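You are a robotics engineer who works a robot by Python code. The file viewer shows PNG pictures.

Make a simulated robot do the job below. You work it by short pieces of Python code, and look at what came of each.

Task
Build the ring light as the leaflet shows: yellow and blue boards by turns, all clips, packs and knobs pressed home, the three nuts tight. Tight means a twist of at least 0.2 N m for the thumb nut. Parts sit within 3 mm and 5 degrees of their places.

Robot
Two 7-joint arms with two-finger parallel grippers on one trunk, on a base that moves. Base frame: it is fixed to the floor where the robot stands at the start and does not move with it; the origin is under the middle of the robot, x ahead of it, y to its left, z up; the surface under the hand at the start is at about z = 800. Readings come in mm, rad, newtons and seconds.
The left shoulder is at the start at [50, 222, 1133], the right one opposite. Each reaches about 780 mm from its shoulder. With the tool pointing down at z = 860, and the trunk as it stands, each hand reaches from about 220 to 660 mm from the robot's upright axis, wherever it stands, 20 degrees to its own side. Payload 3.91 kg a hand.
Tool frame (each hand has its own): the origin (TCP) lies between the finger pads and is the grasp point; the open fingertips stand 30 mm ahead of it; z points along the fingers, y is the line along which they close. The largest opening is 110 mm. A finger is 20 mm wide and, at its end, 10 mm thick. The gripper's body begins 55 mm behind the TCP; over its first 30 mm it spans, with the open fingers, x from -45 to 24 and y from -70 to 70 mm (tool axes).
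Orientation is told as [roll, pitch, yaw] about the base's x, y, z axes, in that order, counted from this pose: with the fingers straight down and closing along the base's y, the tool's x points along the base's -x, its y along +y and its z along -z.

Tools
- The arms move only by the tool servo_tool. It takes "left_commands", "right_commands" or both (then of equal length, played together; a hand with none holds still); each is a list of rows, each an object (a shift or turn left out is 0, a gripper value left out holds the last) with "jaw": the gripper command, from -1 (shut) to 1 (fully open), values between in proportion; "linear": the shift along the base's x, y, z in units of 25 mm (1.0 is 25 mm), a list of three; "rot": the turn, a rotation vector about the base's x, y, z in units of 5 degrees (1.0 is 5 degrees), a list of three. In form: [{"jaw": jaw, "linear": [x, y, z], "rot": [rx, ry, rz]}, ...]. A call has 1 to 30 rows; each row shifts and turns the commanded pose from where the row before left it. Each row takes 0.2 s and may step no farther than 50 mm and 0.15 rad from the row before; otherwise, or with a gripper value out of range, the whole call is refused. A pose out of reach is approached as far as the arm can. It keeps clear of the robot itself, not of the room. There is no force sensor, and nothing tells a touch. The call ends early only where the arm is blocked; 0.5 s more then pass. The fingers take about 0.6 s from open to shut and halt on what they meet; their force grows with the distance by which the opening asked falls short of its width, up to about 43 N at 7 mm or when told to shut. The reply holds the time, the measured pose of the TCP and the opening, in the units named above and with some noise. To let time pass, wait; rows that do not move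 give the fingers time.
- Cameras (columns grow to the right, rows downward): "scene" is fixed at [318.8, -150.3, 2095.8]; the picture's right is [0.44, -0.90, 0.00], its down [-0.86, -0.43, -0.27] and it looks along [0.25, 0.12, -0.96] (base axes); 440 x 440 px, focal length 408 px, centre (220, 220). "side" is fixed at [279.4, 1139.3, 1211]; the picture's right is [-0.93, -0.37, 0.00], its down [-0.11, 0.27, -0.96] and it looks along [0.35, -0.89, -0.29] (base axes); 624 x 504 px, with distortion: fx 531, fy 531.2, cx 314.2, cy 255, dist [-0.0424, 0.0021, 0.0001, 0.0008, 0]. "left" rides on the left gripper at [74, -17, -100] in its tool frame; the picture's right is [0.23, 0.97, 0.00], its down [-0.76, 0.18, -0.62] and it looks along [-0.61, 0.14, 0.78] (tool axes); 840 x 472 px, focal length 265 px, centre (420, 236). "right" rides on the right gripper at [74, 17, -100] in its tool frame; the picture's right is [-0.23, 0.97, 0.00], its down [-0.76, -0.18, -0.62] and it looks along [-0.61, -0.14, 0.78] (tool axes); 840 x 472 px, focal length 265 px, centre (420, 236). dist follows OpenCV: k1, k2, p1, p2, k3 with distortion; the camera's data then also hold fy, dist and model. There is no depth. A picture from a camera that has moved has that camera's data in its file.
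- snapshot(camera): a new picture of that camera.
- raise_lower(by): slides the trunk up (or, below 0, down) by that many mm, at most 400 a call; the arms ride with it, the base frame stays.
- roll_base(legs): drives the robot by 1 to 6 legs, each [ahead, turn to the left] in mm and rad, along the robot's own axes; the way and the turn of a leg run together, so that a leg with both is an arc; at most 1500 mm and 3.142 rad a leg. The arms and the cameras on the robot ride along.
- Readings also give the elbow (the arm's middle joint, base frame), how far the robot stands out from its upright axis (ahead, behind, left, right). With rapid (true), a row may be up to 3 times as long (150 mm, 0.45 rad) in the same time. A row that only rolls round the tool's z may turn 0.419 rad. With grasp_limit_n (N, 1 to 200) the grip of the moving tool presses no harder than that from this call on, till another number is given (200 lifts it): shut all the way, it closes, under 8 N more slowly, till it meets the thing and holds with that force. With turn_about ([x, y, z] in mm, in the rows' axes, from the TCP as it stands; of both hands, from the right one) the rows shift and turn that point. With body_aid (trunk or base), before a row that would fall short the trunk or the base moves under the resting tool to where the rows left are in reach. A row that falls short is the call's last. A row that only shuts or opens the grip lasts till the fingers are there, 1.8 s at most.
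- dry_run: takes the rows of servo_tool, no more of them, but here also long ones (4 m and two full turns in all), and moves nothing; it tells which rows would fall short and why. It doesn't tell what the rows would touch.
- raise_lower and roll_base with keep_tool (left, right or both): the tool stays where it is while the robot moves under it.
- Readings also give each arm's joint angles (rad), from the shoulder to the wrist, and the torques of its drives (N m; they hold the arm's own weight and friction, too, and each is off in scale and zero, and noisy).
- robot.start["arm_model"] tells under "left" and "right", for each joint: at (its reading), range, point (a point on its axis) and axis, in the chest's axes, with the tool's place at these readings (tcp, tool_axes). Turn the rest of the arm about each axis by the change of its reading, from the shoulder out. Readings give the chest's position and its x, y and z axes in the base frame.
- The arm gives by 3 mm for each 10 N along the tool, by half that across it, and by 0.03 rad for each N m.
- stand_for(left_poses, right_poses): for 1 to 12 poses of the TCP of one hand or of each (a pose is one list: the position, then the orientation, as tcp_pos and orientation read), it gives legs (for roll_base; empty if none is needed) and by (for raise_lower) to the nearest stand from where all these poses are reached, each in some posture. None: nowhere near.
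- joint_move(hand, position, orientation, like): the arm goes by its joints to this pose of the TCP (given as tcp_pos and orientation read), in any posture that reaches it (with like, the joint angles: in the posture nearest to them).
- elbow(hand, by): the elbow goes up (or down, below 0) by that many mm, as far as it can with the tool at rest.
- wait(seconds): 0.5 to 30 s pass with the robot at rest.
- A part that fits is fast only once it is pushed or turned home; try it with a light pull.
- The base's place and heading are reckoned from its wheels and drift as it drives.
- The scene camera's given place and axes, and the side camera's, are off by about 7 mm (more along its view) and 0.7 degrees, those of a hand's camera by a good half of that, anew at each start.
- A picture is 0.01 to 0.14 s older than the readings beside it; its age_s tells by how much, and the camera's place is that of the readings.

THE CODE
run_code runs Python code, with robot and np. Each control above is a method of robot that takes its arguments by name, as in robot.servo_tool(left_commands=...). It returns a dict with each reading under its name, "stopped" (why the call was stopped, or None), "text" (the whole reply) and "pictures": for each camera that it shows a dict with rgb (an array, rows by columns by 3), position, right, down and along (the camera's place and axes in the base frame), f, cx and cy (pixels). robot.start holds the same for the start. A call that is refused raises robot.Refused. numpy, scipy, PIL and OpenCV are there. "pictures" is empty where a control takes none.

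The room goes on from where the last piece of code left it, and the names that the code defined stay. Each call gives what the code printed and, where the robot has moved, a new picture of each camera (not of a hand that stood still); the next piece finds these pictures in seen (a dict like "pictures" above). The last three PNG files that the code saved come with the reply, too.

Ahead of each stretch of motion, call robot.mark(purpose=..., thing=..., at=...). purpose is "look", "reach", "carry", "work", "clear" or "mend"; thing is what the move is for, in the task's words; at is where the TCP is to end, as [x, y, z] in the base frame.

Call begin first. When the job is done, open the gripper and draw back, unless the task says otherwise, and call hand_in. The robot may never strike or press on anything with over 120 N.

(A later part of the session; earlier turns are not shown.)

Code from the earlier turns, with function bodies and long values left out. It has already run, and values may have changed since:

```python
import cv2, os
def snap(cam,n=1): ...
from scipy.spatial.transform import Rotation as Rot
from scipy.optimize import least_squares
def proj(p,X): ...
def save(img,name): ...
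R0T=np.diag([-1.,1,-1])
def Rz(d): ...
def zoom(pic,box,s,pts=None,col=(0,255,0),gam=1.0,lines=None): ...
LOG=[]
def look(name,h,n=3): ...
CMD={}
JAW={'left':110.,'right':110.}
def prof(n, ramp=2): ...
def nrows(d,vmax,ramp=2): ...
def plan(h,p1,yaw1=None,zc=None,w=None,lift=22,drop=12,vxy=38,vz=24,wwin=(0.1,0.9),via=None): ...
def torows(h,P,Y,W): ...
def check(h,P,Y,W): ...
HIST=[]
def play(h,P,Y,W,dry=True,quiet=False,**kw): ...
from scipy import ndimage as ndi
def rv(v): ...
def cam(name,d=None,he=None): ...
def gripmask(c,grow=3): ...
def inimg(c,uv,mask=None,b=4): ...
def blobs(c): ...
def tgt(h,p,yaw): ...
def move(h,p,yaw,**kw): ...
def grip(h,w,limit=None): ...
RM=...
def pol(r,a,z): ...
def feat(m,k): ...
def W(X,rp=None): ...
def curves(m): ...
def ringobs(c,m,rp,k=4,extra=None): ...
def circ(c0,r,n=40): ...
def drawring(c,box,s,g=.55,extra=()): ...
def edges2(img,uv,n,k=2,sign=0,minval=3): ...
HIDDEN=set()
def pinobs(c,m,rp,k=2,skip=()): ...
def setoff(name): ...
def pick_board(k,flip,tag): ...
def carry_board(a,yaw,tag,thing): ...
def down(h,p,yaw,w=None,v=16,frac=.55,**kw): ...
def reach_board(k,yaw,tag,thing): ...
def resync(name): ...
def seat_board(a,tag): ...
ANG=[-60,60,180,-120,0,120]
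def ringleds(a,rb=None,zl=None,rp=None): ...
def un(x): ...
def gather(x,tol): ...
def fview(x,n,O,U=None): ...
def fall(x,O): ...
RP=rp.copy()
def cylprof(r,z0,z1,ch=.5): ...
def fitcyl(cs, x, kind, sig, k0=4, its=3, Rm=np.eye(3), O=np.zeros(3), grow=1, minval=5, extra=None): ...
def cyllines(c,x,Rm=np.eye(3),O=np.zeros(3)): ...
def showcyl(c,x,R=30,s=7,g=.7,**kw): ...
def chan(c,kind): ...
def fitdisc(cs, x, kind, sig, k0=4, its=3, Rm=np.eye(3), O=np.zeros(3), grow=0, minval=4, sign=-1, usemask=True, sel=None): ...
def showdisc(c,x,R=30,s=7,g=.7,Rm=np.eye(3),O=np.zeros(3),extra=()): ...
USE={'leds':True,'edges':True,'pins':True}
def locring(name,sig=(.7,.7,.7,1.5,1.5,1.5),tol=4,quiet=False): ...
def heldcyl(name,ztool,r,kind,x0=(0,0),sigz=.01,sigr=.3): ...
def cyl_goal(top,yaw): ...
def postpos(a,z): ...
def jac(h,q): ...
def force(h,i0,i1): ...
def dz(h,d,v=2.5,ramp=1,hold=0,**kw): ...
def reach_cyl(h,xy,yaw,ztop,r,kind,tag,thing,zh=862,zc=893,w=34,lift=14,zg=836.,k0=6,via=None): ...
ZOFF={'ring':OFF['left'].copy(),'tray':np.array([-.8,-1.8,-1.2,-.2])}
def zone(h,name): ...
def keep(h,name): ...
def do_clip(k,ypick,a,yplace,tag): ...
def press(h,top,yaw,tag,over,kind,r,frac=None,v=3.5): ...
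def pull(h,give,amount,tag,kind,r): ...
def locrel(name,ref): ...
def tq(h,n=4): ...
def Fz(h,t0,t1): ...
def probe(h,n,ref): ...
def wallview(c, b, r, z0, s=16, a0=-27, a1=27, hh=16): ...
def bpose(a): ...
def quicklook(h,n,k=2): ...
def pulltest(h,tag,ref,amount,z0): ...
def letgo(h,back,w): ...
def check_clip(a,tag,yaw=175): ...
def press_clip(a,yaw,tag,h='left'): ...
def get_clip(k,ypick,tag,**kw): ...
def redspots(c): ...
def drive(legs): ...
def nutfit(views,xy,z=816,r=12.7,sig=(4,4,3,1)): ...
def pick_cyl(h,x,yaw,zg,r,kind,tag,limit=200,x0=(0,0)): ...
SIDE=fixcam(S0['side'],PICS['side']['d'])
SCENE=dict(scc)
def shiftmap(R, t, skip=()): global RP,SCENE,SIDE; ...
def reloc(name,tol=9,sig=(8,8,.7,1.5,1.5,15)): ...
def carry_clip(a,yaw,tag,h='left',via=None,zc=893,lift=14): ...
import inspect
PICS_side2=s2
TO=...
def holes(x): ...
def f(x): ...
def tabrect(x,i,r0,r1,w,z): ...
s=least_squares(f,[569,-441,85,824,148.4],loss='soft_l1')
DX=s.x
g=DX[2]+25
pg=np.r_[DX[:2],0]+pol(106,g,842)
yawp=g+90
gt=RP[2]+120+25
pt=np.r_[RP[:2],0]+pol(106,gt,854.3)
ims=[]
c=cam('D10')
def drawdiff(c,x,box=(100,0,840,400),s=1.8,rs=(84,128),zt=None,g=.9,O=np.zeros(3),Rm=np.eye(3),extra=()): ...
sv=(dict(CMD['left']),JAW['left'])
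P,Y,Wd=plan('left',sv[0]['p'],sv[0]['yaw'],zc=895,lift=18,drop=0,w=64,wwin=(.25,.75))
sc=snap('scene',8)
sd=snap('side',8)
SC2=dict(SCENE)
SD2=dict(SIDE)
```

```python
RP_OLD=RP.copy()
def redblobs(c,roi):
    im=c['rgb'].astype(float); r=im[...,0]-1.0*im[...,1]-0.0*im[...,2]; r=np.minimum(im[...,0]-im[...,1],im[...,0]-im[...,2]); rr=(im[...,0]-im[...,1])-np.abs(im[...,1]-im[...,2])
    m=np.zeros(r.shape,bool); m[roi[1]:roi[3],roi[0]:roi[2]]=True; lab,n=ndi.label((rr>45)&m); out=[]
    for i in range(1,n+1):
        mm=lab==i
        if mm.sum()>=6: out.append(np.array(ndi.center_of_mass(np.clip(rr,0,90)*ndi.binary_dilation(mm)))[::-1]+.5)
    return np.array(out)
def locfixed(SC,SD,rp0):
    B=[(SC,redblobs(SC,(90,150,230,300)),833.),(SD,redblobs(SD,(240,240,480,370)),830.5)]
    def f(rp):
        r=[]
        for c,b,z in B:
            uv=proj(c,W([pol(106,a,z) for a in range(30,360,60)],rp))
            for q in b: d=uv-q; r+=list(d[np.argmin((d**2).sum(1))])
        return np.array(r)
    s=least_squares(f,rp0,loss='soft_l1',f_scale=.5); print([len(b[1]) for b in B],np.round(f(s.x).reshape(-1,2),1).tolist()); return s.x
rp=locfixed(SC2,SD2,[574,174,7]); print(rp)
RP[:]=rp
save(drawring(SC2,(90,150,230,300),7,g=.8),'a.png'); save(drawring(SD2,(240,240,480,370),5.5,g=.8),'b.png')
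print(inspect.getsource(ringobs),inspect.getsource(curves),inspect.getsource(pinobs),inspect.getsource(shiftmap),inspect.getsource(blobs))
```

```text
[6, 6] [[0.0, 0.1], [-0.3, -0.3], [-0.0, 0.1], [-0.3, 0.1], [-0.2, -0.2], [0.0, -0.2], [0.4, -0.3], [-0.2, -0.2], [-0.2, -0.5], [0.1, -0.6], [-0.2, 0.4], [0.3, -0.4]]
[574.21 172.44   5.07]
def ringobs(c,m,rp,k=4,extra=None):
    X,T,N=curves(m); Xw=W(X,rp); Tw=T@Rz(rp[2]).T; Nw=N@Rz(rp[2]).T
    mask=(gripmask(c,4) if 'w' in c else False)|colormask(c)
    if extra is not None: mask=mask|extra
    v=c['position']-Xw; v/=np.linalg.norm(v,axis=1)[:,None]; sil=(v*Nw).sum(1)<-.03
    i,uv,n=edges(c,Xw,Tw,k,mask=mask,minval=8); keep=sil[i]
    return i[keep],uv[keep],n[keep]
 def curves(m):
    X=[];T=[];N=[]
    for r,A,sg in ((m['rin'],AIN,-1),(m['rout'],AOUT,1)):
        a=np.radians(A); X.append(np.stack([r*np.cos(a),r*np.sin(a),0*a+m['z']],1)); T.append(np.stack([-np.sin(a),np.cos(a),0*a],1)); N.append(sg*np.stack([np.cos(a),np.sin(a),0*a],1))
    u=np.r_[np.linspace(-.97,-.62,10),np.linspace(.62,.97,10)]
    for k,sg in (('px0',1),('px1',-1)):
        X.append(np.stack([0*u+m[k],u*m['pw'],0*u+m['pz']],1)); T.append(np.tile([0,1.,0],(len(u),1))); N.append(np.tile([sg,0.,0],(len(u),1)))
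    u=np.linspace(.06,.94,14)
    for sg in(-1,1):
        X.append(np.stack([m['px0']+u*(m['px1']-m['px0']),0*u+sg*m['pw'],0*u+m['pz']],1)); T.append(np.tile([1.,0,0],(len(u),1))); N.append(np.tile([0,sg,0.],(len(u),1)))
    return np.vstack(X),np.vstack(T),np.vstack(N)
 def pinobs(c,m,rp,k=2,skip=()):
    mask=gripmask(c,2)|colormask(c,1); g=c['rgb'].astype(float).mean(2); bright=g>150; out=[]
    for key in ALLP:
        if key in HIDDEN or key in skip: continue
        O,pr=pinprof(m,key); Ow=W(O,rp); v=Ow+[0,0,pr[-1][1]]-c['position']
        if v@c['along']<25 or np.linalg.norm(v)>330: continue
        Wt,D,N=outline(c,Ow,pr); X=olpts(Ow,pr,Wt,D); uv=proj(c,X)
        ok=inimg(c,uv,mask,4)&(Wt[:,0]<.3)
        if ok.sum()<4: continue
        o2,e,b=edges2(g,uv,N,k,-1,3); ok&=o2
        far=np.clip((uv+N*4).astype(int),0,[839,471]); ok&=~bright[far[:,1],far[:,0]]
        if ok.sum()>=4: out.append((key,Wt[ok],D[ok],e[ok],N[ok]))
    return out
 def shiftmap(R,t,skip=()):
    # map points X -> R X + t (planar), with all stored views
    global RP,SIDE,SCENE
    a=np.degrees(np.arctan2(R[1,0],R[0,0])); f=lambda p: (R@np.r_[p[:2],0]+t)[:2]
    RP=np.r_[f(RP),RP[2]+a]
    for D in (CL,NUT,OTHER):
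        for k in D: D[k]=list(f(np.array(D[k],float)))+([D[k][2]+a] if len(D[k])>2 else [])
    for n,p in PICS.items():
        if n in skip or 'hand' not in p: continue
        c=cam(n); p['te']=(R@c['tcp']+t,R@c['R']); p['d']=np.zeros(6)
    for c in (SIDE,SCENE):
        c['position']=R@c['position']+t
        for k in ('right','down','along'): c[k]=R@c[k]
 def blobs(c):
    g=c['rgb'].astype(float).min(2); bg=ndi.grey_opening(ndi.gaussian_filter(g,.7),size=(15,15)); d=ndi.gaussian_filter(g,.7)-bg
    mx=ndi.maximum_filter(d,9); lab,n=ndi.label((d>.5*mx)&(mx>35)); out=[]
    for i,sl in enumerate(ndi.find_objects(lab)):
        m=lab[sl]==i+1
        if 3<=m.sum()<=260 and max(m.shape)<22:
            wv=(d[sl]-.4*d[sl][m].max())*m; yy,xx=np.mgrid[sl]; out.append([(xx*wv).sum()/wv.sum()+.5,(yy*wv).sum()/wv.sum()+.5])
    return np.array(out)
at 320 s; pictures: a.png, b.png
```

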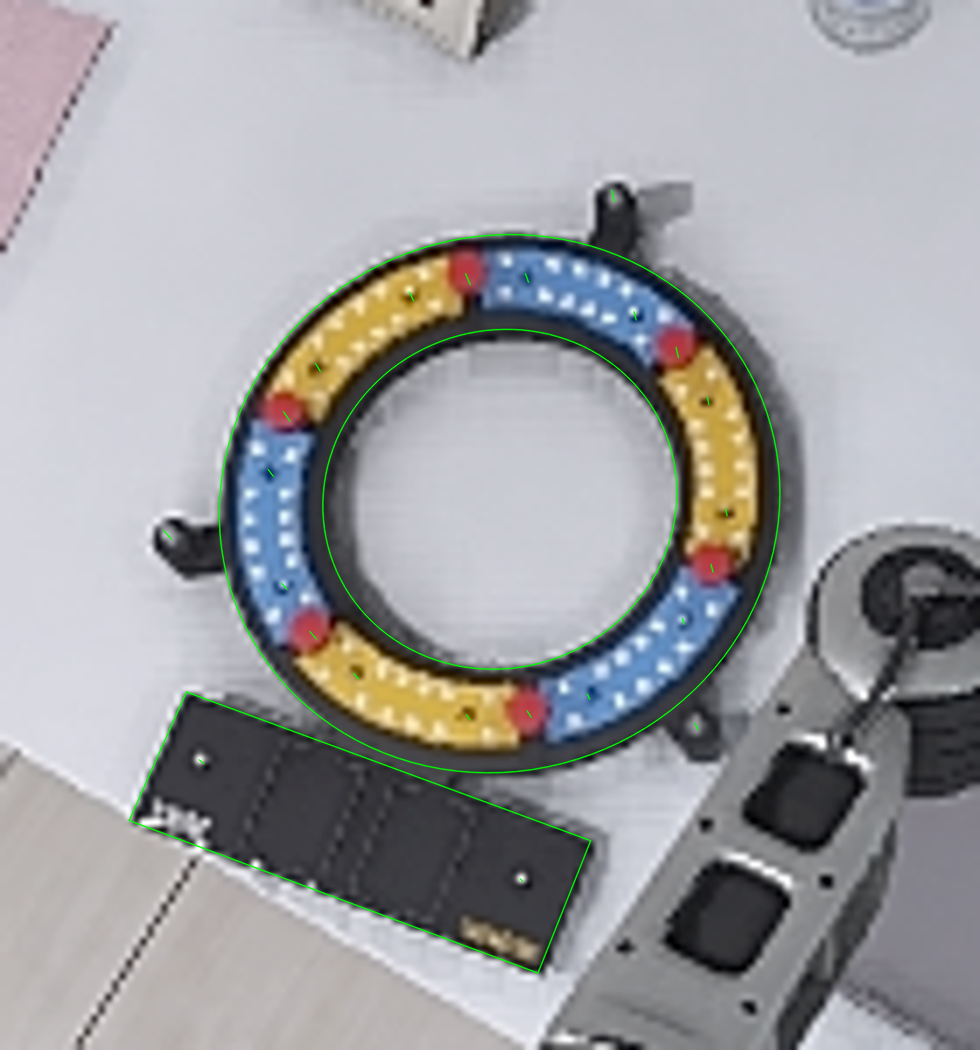

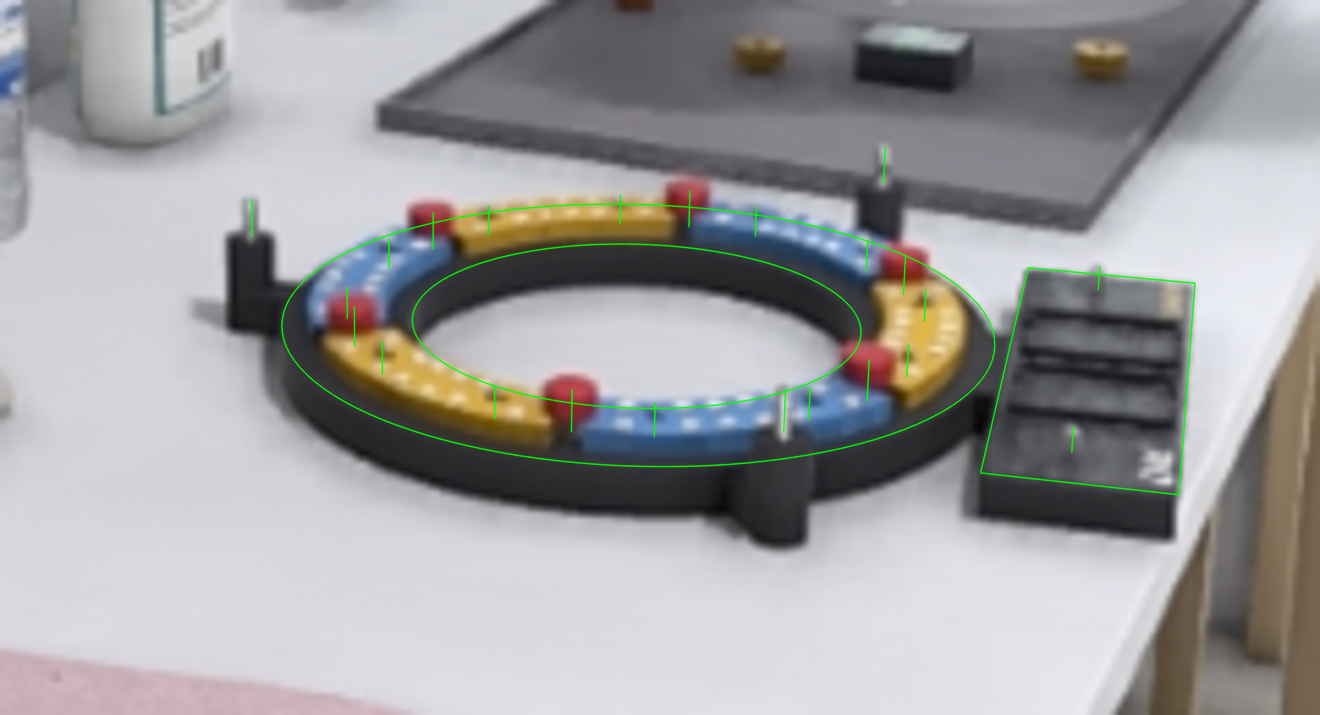

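```python
for e in HIST[-6:]: print(e['cmd'],np.round(e['p'],1),e['w'],np.round(e['tq'],2))
sd=snap('side',16); SD2['rgb']=sd['rgb']
SD1=dict(SIDE); SD1['rgb']=PICS_side2['rgb']
def cliptiles(c,rp):
    T=[]
    for a in range(30,360,60):
        O=W(pol(106,a,0),rp); L=[proj(c,circ(O+[0,0,z],9.35)) for z in (824.5,834.5)]; u=np.round(L[0].mean(0)).astype(int)
        im=zoom(c,(u[0]-10,u[1]-12,u[0]+10,u[1]+8),11,lines=L); cv2.putText(im,str(a),(3,15),0,.6,(255,255,0),2); T.append(im)
    return np.hstack(T)
save(np.vstack([cliptiles(SD1,RP_OLD),cliptiles(SD2,RP)]),'a.png')
```

```text
[ 438.05 -575.01  838.05] [ 437.9 -578.2  837.1] 17.6 [17.19 -2.18  3.53  1.71  0.02 -0.06  0.16]
[591.59 138.29 870.9 ] [592.  133.  869.7] 17.6 [-0.53  7.44  5.09 -1.88  0.02 -0.13  0.21]
[590.62 140.56 850.7 ] [592.6 136.6 856.4] 17.6 [-2.05  3.56 -0.53 -1.81 -0.22  0.37  0.16]
[590.62 140.56 859.69] [591.1 135.2 857.1] 17.6 [-0.8   9.3   4.3  -1.8   0.08  0.64  0.08]
[590.62 140.56 857.19] [590.1 137.  856.8] 29.9 [-0.84  7.3   3.43 -1.93  0.04  0.58  0.18]
[ 528.05 -335.62  875.2 ] [ 527.9 -338.2  873.2] 64.1 [12.17  0.96  5.24  0.96 -0.03 -0.05  0.19]
at 320 s; pictures: a.png
```

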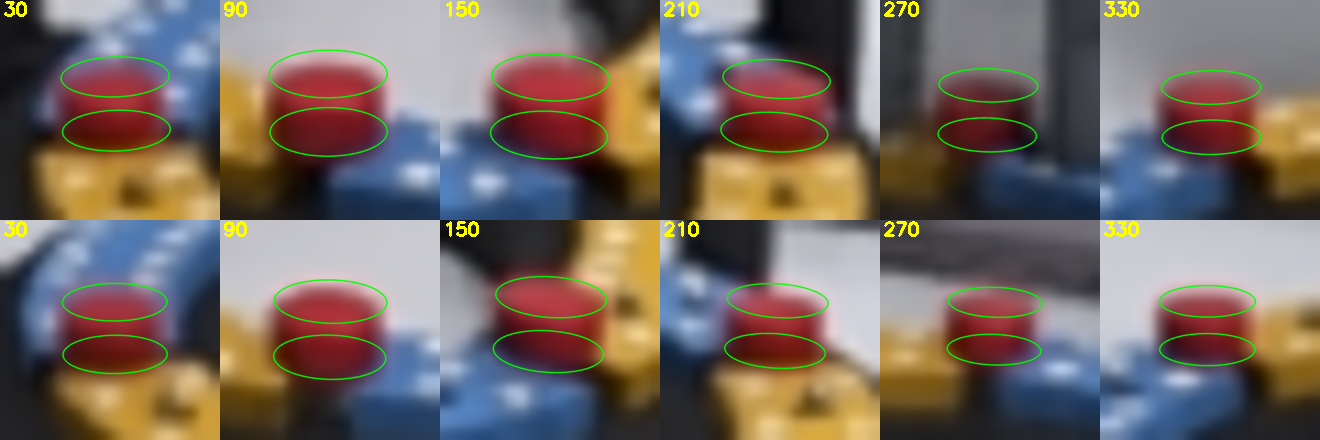

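```python
look('D10','left',10); c=cam('D10')
def enh(c,lo=110,hi=200):
    d=dict(c); d['rgb']=np.clip((c['rgb'].astype(float)-lo)*255/(hi-lo),0,255).astype(np.uint8); return d
# polar unwrapping on the plane z=825.4
def polar(c,x,z,r0=70,r1=165,a0=-180,a1=180,sr=6,sa=3.5,O=np.zeros(3),Rm=np.eye(3)):
    r=np.arange(r0,r1,1/sr); a=np.radians(np.arange(a0,a1,1/sa)); A,Rr=np.meshgrid(a,r)
    X=O+np.stack([x[0]+Rr*np.cos(A),x[1]+Rr*np.sin(A),0*A+z],-1).reshape(-1,3)@Rm.T; m=(proj(c,X)-.5).reshape(A.shape+(2,)).astype(np.float32)
    m[((X-c['position'])@c['along']<10).reshape(A.shape)]=-10
    im=cv2.remap(c['rgb'],m[...,0],m[...,1],cv2.INTER_CUBIC)
    for rr in range(r0,r1,10): cv2.putText(im,str(rr),(12,int((rr-r0)*sr)+4),0,.4,(255,255,0),1); im[int((rr-r0)*sr),::12]=(255,255,0)
    for aa in range(a0,a1,30): cv2.putText(im,str(aa),(int((aa-a0)*sa),12),0,.4,(0,255,255),1)
    return im
save(polar(enh(c),DX,825.4),'a.png'); save(zoom(enh(c),(340,0,840,330),2.6),'b.png')
```

```text
D10 cam rel [  73.82  -17.51 -100.36] rot dev mrad [-0.16 -1.32 -0.98]
at 320 s; pictures: a.png, b.png
```

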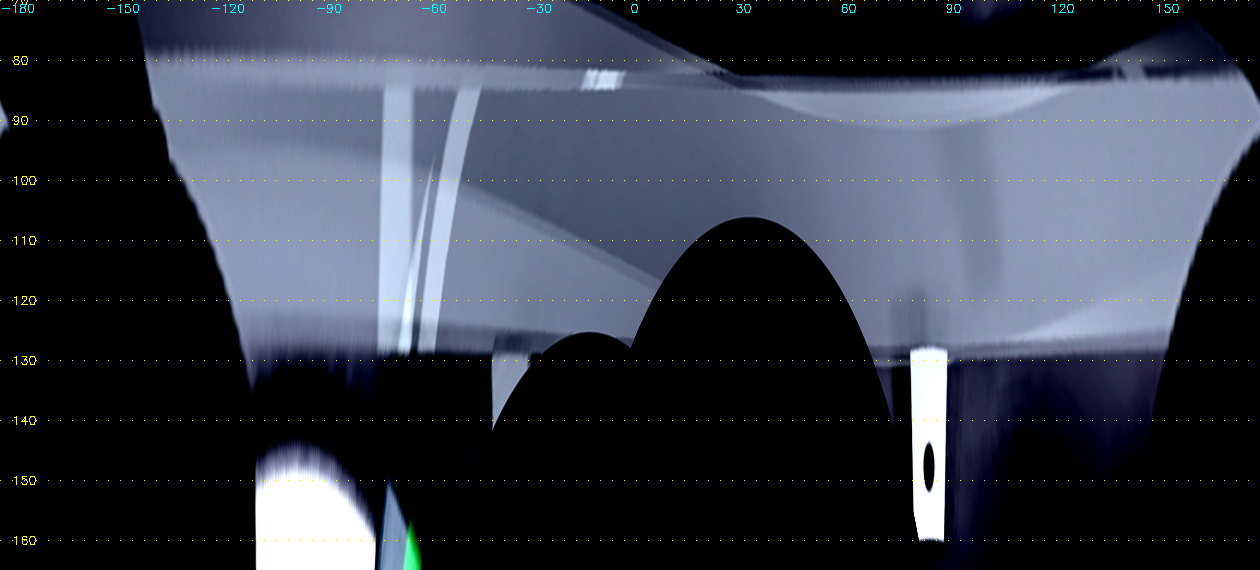

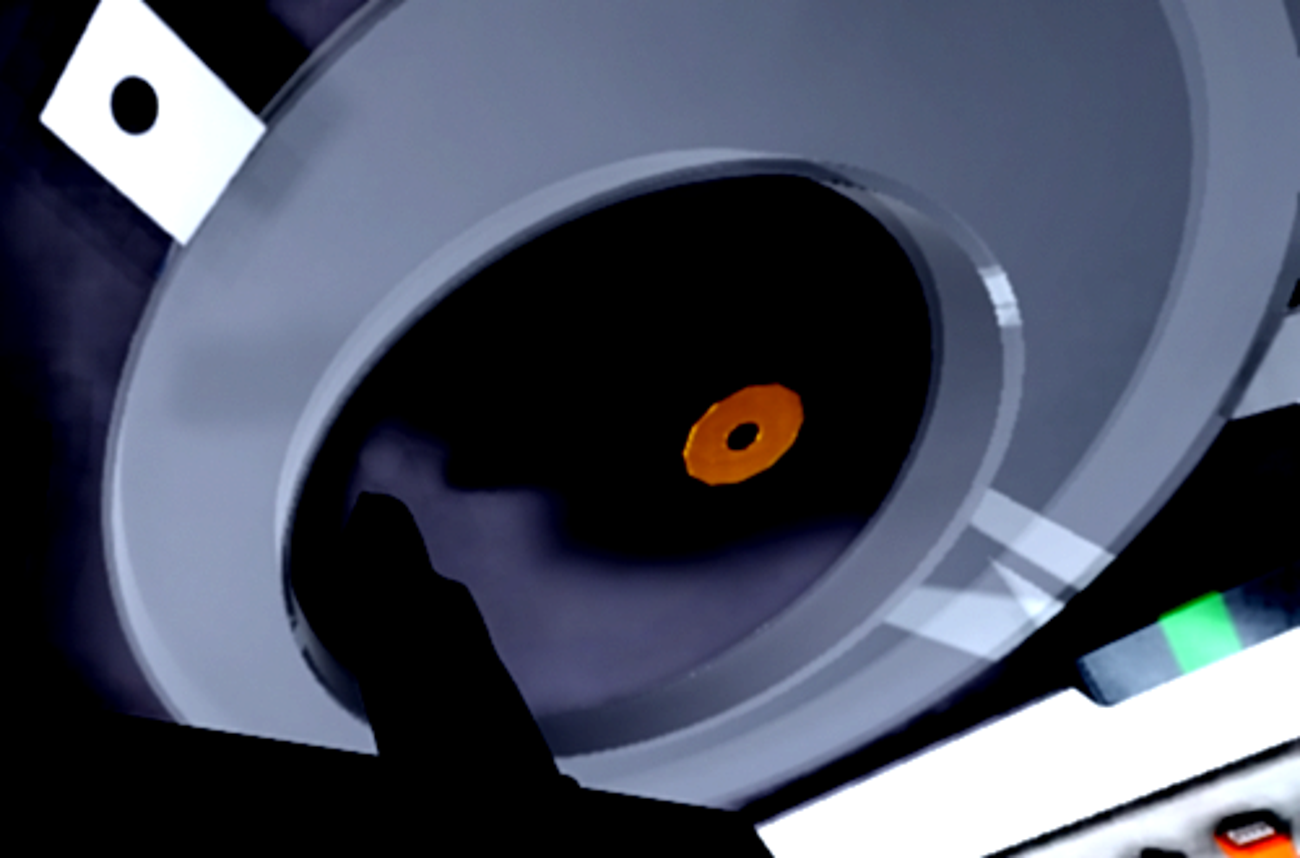

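```python
keep('left','tray')
DX[:2]+=[0.,-0.3]
g=DX[2]+25; pg=np.r_[DX[:2],0]+pol(106,g,841.2); yawp=g+90
down('left',pg,yawp,v=12); grip('left',0,limit=35); look('D11','left',8); c=cam('D11'); print(c['tcp'],c['w'])
save(drawdiff(c,DX,rs=(82,130),zt=824.5),'a.png'); save(polar(enh(c,90,200),DX,825.4),'b.png')
```

```text
left t=321.2 n=4 cmd [ 528.36 -336.68  843.04] 200.0 err [-1.06 -2.62 -0.74] mrad [ 4.  0. 10.] w 64.1 q [ 0.95  0.78 -1.06  1.74 -1.99  1.68  2.03] elb z 1010.8
left t=321.9 n=1 cmd [ 528.36 -336.68  843.04] 200.0 err [-0.96 -2.62 -0.84] mrad [ 4.  0. 10.] w 47.6 q [ 0.95  0.78 -1.06  1.74 -1.99  1.68  2.03] elb z 1010.8
D11 cam rel [ 74.8  -17.36 -98.66] rot dev mrad [ 0.65 -0.89  3.28]
[ 527.6  -339.    841.67] 47.6
at 322 s; pictures: scene, left, side, a.png, b.png
```

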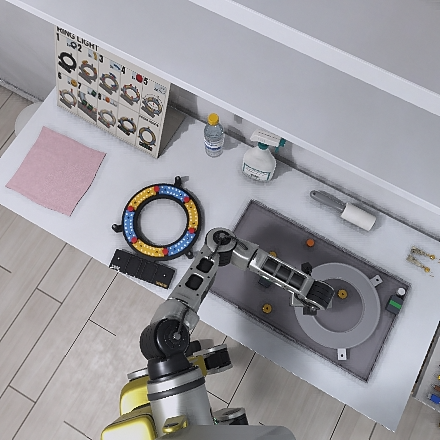

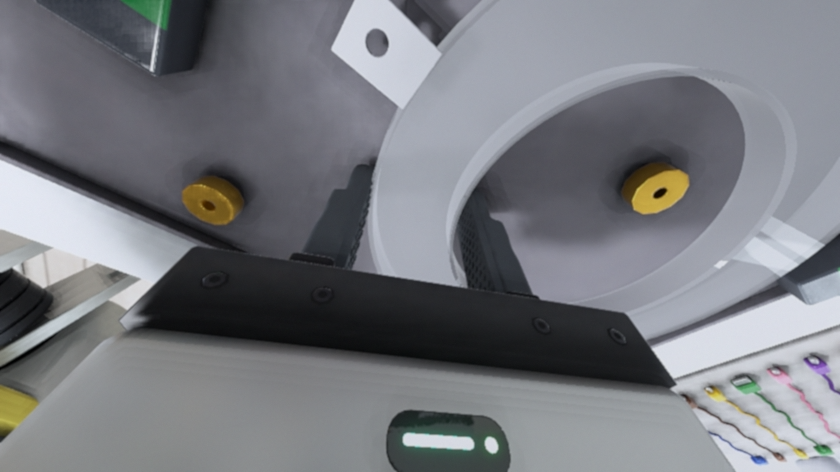

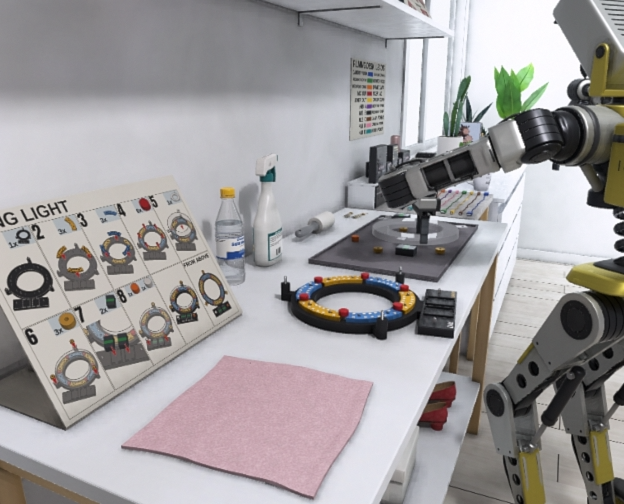

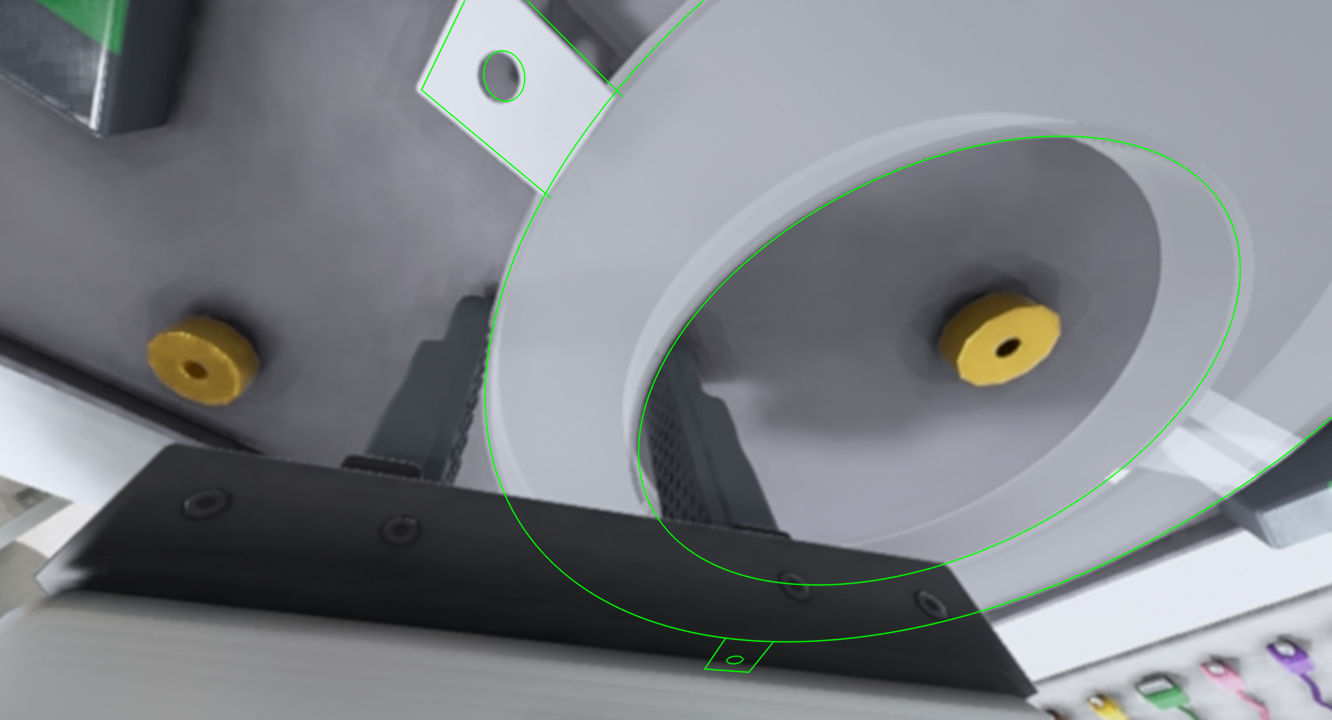

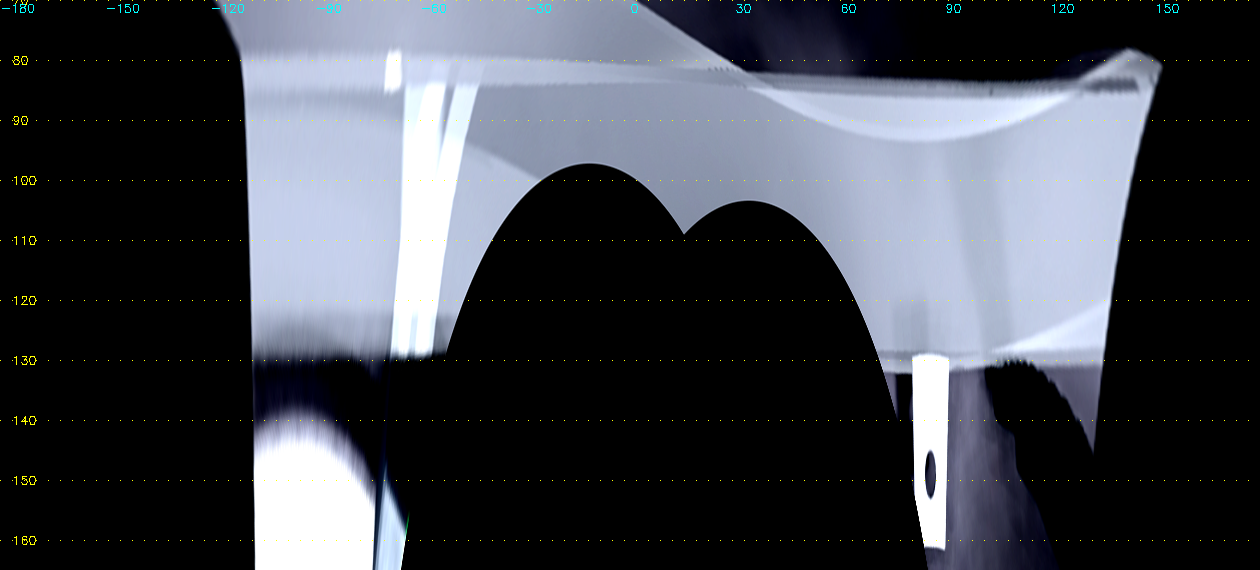

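```python
DM=dict(tw=12.,r1=160.,rh=148.36,hr=4.,ri=82.,ro=130.,zc=-1.,zb=-21.4,rt=128.)
def dcurves(m):
    # list of (points, tangents, outward normals, tag, sign) in the diffuser's frame
    out=[]
    for i in (0,1,2):
        R=Rz(-120*i); u=np.linspace(133,157,13)
        for sg in (-1,1): out.append((np.stack([u,0*u+sg*m['tw'],0*u],1)@R.T,np.tile([0,sg,0.],(13,1))@R.T,'tab%d'%i))
        v=np.linspace(-10,10,11); out.append((np.stack([0*v+m['r1'],v,0*v],1)@R.T,np.tile([1.,0,0],(11,1))@R.T,'tab%d'%i))
        a=np.radians(np.arange(0,360,20.)); U=np.stack([np.cos(a),np.sin(a),0*a],1); out.append((([m['rh'],0,0]+m['hr']*U)@R.T,-U@R.T,'hole%d'%i))
    a=np.radians(np.arange(0,360,2.)); U=np.stack([np.cos(a),np.sin(a),0*a],1)
    out+= [(m['ri']*U+[0,0,m['zc']],-U,'it'),(m['ri']*U+[0,0,m['zb']],-U,'ib'),(m['ro']*U+[0,0,m['zc']],U,'ot'),(m['ro']*U+[0,0,m['zb']],U,'ob')]
    return np.vstack([o[0] for o in out]),np.vstack([o[1] for o in out]),np.concatenate([[o[2]]*len(o[0]) for o in out])
def dpose(x): return np.array(x[:3],float),rv(np.r_[x[3:5],0])@Rz(x[5])
def dobs(c,x,m,k=2,minval=3,use=None,sign=-1):
    X,N,tag=dcurves(m); O,R=dpose(x); Xw=O+X@R.T; Nw=N@R.T; v=c['position']-Xw; d=np.linalg.norm(v,axis=1); v/=d[:,None]; fac=(v*Nw).sum(1)
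    ok=(-v@c['along']>.25); uv=proj(c,Xw); T=np.cross(R[:,2],Nw); t=proj(c,Xw+.1*T)-uv; t/=np.linalg.norm(t,axis=1)[:,None]+1e-12; n=np.stack([t[:,1],-t[:,0]],1)
    n*=np.sign(((proj(c,Xw+.1*Nw)-uv)*n).sum(1))[:,None]
    ok&=inimg(c,uv,gripmask(c,3),4)
    top=np.isin(tag,['it','ot']); bot=np.isin(tag,['ib','ob']); ok&=~(top&(fac>-.06))&~(bot&(fac<.06))
    ang=np.degrees(np.arctan2(X[:,1],X[:,0])); ok&=~(np.isin(tag,['ot','ob'])&(np.abs((ang+60)%120-60)<9))
    if use is not None: ok&=use(tag,ang)
    i=np.where(ok)[0]; o,e,b=edges2(c['rgb'].astype(float).mean(2),uv[i],n[i],k,sign,minval)
    return i[o],e[o],n[i][o],tag[i][o],ang[i][o]
def dres(c,x,m,ob):
    X=dcurves(m)[0][ob[0]]; O,R=dpose(x); return ((proj(c,O+X@R.T)-ob[1])*ob[2]).sum(1)
def ddraw(c,x,m,box=(280,0,840,350),s=2.4,ob=None,img=None):
    X,N,tag=dcurves(m); O,R=dpose(x); Xw=O+X@R.T; ok=(Xw-c['position'])@c['along']>25; uv=proj(c,Xw[ok]); im=zoom(c if img is None else img,box,s)
    for u in uv:
        if np.abs(u).max()<3000: cv2.circle(im,tuple(np.round(((u-box[:2])*s-.5)*16).astype(int)),16,(0,255,0),-1,cv2.LINE_AA,4)
    if ob is not None:
        for u in ob[1]: cv2.circle(im,tuple(np.round(((u-box[:2])*s-.5)*16).astype(int)),16,(255,0,0),-1,cv2.LINE_AA,4)
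    return im
cs=[cam('D10'),cam('D11')]; xs=[np.array([DX[0],DX[1],825.4,0,0,DX[2]]) for c in cs]; keys=['tw','r1','hr','ri','ro','zc','zb']; m=dict(DM)
for it in range(3):
    obs=[dobs(c,x,m,3 if it==0 else 2) for c,x in zip(cs,xs)]
    def un(p): mm=dict(m); mm.update(zip(keys,p[12:])); return [p[:6],p[6:12]],mm
    def f(p):
        X,mm=un(p); pr=[np.r_[(x[2]-825.4)/1.,x[3:5]/3] for x in X]+[(p[12:]-[DM[k] for k in keys])/[.5,.5,.5,.3,.3,2,1.]]
        return np.concatenate([dres(c,x,mm,o)/.4 for c,x,o in zip(cs,X,obs)]+[np.repeat(np.concatenate(pr),16)/4])
    s=least_squares(f,np.r_[xs[0],xs[1],[m[k] for k in keys]],loss='cauchy'); xs,m=un(s.x)
print(xs,m)
for c,x,o in zip(cs,xs,obs):
    r=dres(c,x,m,o); print({t:(int((o[3]==t).sum()),round(float(np.median(r[o[3]==t])),2),round(float(np.std(r[o[3]==t])),2)) for t in set(o[3])})
save(ddraw(cs[0],xs[0],m,ob=obs[0]),'a.png'); save(ddraw(cs[1],xs[1],m,ob=obs[1]),'b.png')
c=cs[1]; O,R=dpose(xs[1]); print('in tool',c['R'].T@(O-c['tcp']),c['R'].T@R)
```

```text
[array([ 565.64, -438.75,  824.98,   -2.  ,   -2.82,   85.56]), array([ 564.23, -437.75,  825.91,   -4.28,   -1.89,   85.38])] {'tw': np.float64(12.080997346144247), 'r1': np.float64(160.41480463521444), 'rh': 148.36, 'hr': np.float64(4.028777980455508), 'ri': np.float64(82.11424777272589), 'ro': np.float64(130.20704691058518), 'zc': np.float64(-1.1489008370240579), 'zb': np.float64(-21.213790620388178), 'rt': 128.0}
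{np.str_('it'): (48, 0.04, 0.16), np.str_('tab0'): (33, 0.02, 0.15), np.str_('tab1'): (3, -0.0, 0.04), np.str_('ot'): (48, 0.06, 0.49), np.str_('ob'): (1, -0.26, 0.0), np.str_('hole0'): (18, -0.06, 0.15), np.str_('ib'): (74, 0.08, 0.23)}
{np.str_('it'): (37, -0.02, 0.17), np.str_('tab0'): (29, 0.01, 0.16), np.str_('ot'): (34, -0.09, 0.32), np.str_('ob'): (2, -0.05, 0.28), np.str_('hole0'): (18, 0.04, 0.18), np.str_('ib'): (78, -0.07, 0.13)}
in tool [ -0.2  105.39  15.31] [[ 0.42 -0.91  0.  ]
 [-0.91 -0.42 -0.01]
 [ 0.01  0.   -1.  ]]
at 322 s; pictures: a.png, b.png
```

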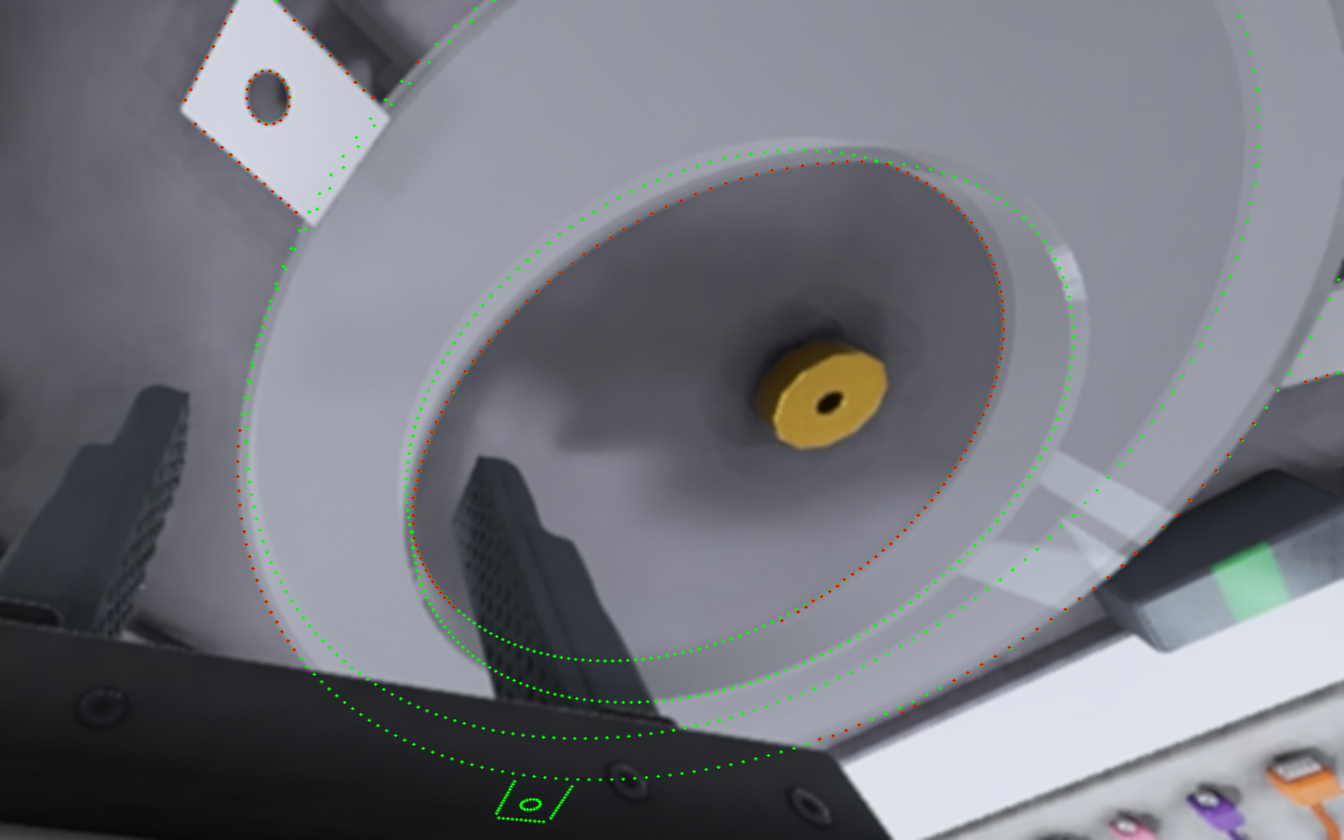

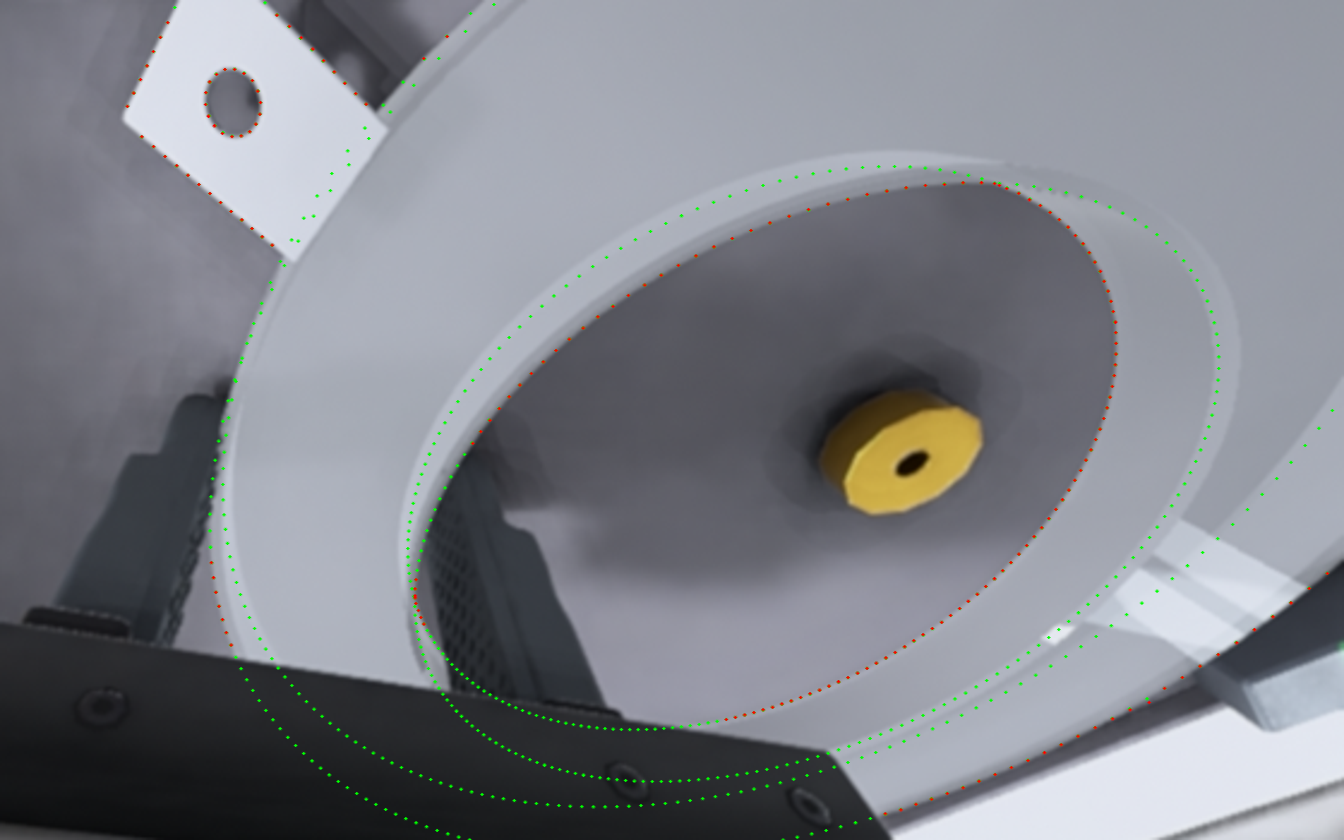

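```python
DM=m; DH=(c['R'].T@(O-c['tcp']),c['R'].T@R)
def diff_goal(ztop,DH):
    Rw=R0T@DH[1]; a0=np.degrees(np.arctan2(Rw[1,0],Rw[0,0])); yaw=(RP[2]+120-a0)%360
    return np.r_[RP[:2],ztop]-Rz(yaw)@R0T@DH[0],yaw
p,yw=diff_goal(860.5,DH); print(p,yw)
ZOFF['ring']=np.array([0.7,-4.3,-1,.24]); zone('left','ring')
robot.mark(purpose='carry',thing='diffuser',at=[float(p[0]),float(p[1]),853.])
P,Y,Wd=plan('left',*tgt('left',p,yw),zc=906,lift=28,drop=14,vxy=34); print(np.c_[P,Y][[0,1,2,3,4,-5,-4,-3,-2,-1]])
play('left',P,Y,Wd)
look('D12','left',10); c=cam('D12')
save(zoom(c,(0,0,840,400),1.6),'a.png')
sd=snap('side',8); SD2['rgb']=sd['rgb']; save(drawring(SD2,(240,220,480,370),5.5,g=1.),'b.png')
```

```text
[482.91 225.06 875.81] 240.1469973099446
[[ 528.36 -336.68  853.53  199.96]
 [ 528.36 -336.68  874.52  199.96]
 [ 527.45 -325.58  895.51  200.75]
 [ 525.64 -303.38  906.    202.31]
 [ 522.93 -270.09  906.    204.66]
 [ 487.64  162.77  906.    235.21]
 [ 484.92  196.07  906.    237.56]
 [ 483.11  218.27  906.    239.12]
 [ 482.21  229.36  891.4   239.91]
 [ 482.21  229.36  876.81  239.91]]
left t=326.9 n=22 cmd [482.21 229.36 876.81] 239.9 err [-1.11 -4.96 -0.21] mrad [4. 3. 4.] w 46.6 q [ 0.67  2.48 -1.88  2.   -0.99  0.56  0.97] elb z 1304.8
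D12 cam rel [ 74.8  -17.38 -99.36] rot dev mrad [-1.99  0.51  2.4 ]
at 327 s; pictures: scene, left, side, a.png, b.png
```

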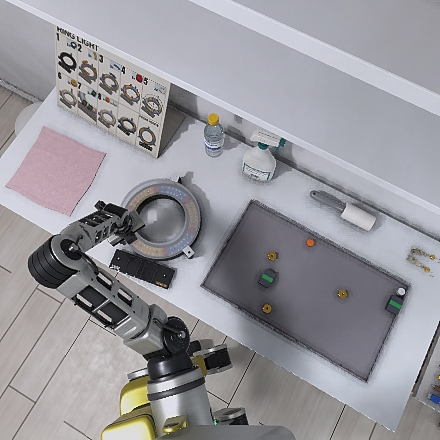

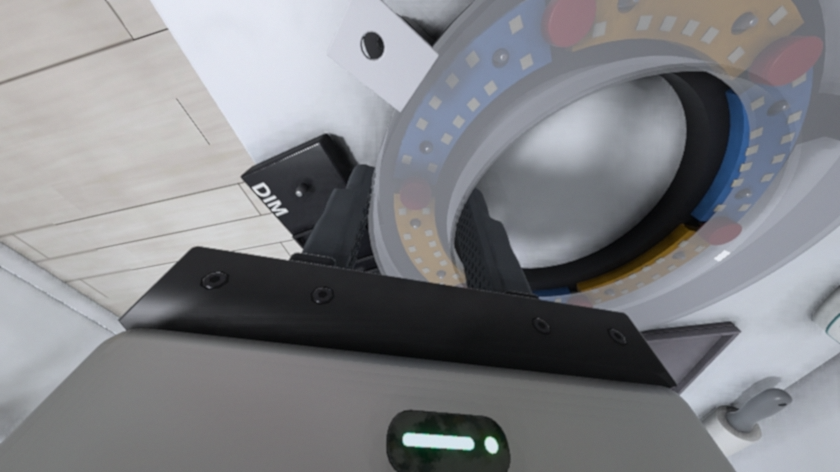

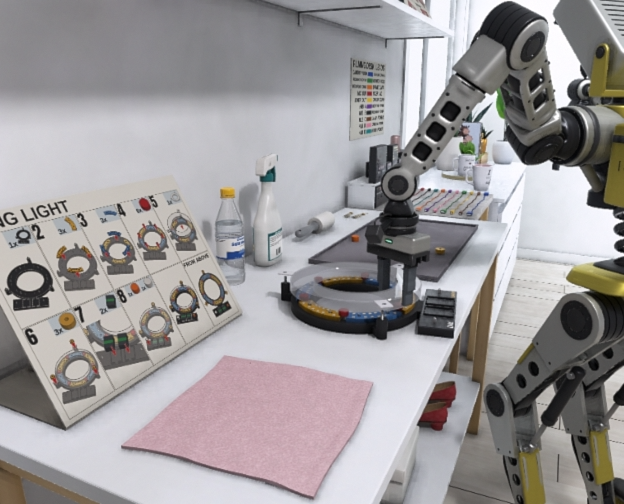

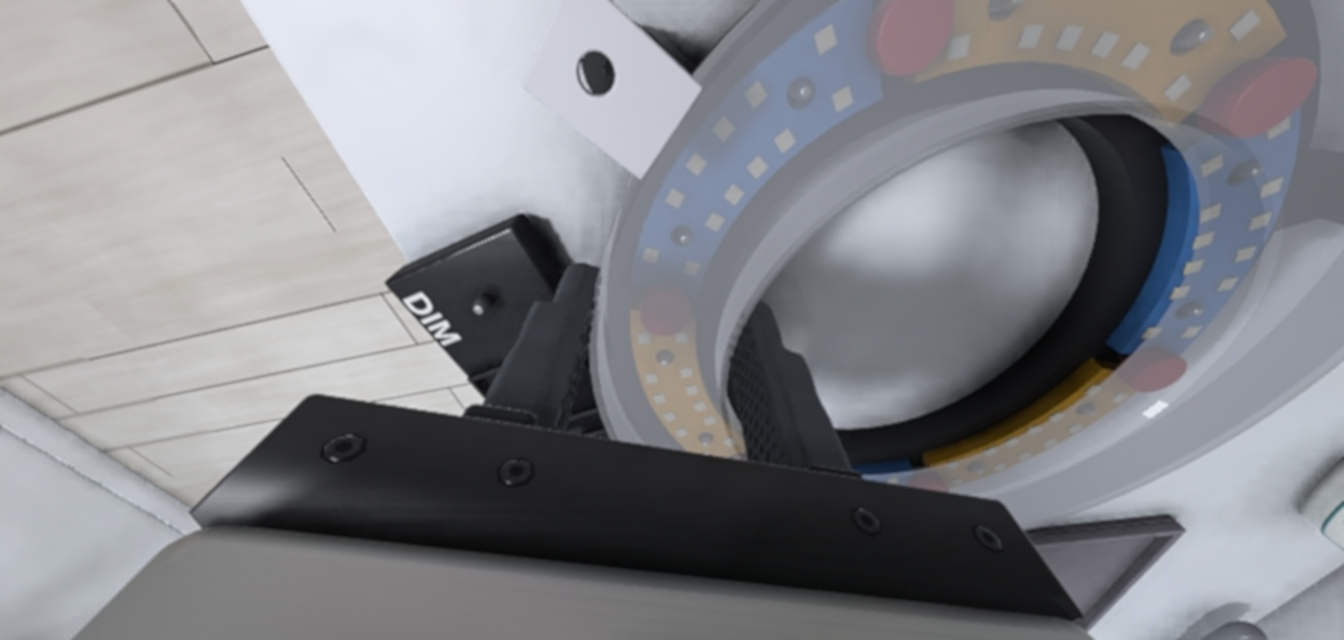

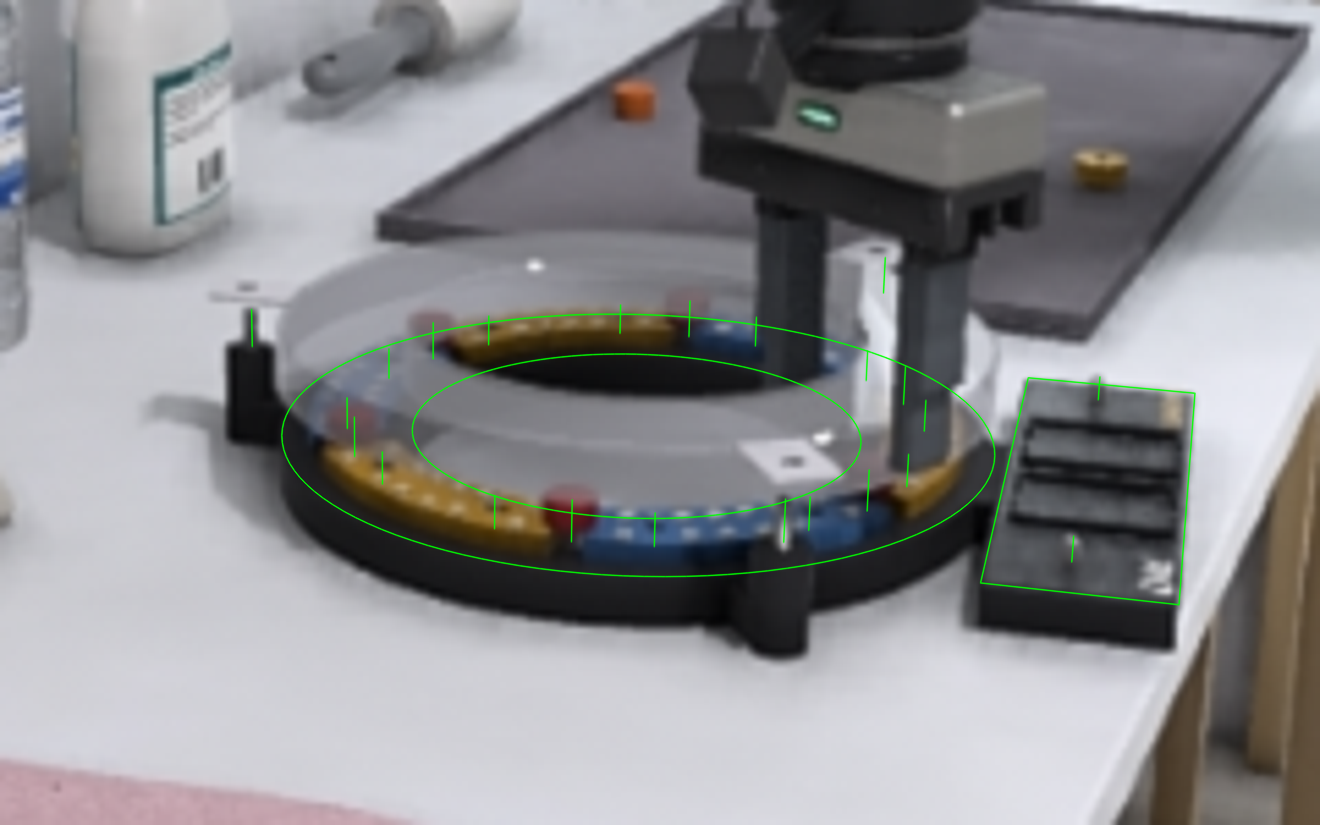

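```python
print(USE,HIDDEN)
BTH={'t':35}
def blobs(c):
    g=c['rgb'].astype(float).min(2); bg=ndi.grey_opening(ndi.gaussian_filter(g,.7),size=(15,15)); d=ndi.gaussian_filter(g,.7)-bg
    mx=ndi.maximum_filter(d,9); lab,n=ndi.label((d>.5*mx)&(mx>BTH['t'])); out=[]
    for i,sl in enumerate(ndi.find_objects(lab)):
        m=lab[sl]==i+1
        if 3<=m.sum()<=260 and max(m.shape)<22:
            wv=(d[sl]-.4*d[sl][m].max())*m; yy,xx=np.mgrid[sl]; out.append([(xx*wv).sum()/wv.sum()+.5,(yy*wv).sum()/wv.sum()+.5])
    return np.array(out)
BTH['t']=10; USE.update(edges=False,pins=False)
c=locring('D12',sig=(3,3,.7,2,2,8),tol=5); B=blobs(c); X=np.vstack([ringleds(a) for a in ANG]); X=X[(X-c['position'])@c['along']>30]
im=zoom(c,(340,0,840,330),2.6,pts=proj(c,X))
for u in B: cv2.circle(im,tuple(np.round((u-[340,0])*2.6-.5).astype(int)),4,(255,0,0),1)
save(im,'a.png')
def fitdiff(c,x0,sig=(3,3,3,40,40,2),ks=(5,3,2,2),sign=0,minval=3,use=None):
    x=np.array(x0,float)
    for k in ks:
        ob=dobs(c,x,DM,k,minval,use,sign)
        s=least_squares(lambda x: np.r_[dres(c,x,DM,ob)/.4,np.repeat((x-x0)/sig,16)/4],x,loss='cauchy'); x=s.x
    r=dres(c,x,DM,ob); print({str(t):(int((ob[3]==t).sum()),round(float(np.median(r[ob[3]==t])),2),round(float(np.std(r[ob[3]==t])),2)) for t in set(ob[3])})
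    print('diffuser',x,'sd',np.sqrt(np.diag(np.linalg.inv(s.jac.T@s.jac))))
    return x,ob
def dx_from(c,DH):
    O=c['tcp']+c['R']@DH[0]; R=c['R']@DH[1]; a=np.degrees(np.arctan2(R[1,0],R[0,0])); return np.r_[O,1000*Rot.from_matrix(R@Rz(-a)).as_rotvec()[:2],a]
x0=dx_from(c,DH); print(x0); x,ob=fitdiff(c,x0,ks=(7,5,3,2)); save(ddraw(c,x,DM,ob=ob),'b.png')
```

```text
{'leds': True, 'edges': True, 'pins': True} set()
D12 leds 38 edge 0 pins 0 d [ 1.34  0.46  1.25  0.56  5.82 -1.49] sd [0.1  0.1  0.17] tcp [482.47 225.22 877.6 ] vs cmd [ 0.26 -4.15  0.79]
[573.49 172.4  861.31  -0.22   0.51 124.91]
{'it': (34, 0.03, 0.74), 'tab0': (18, 0.18, 0.57), 'ot': (33, -0.09, 0.49), 'ob': (2, 0.71, 0.21), 'hole0': (18, -0.15, 0.57), 'ib': (76, -0.02, 0.54)}
diffuser [574.41 173.96 859.36  44.43  -4.64 126.03] sd [0.06 0.04 0.07 0.7  0.9  0.03]
at 327 s; pictures: a.png, b.png
```

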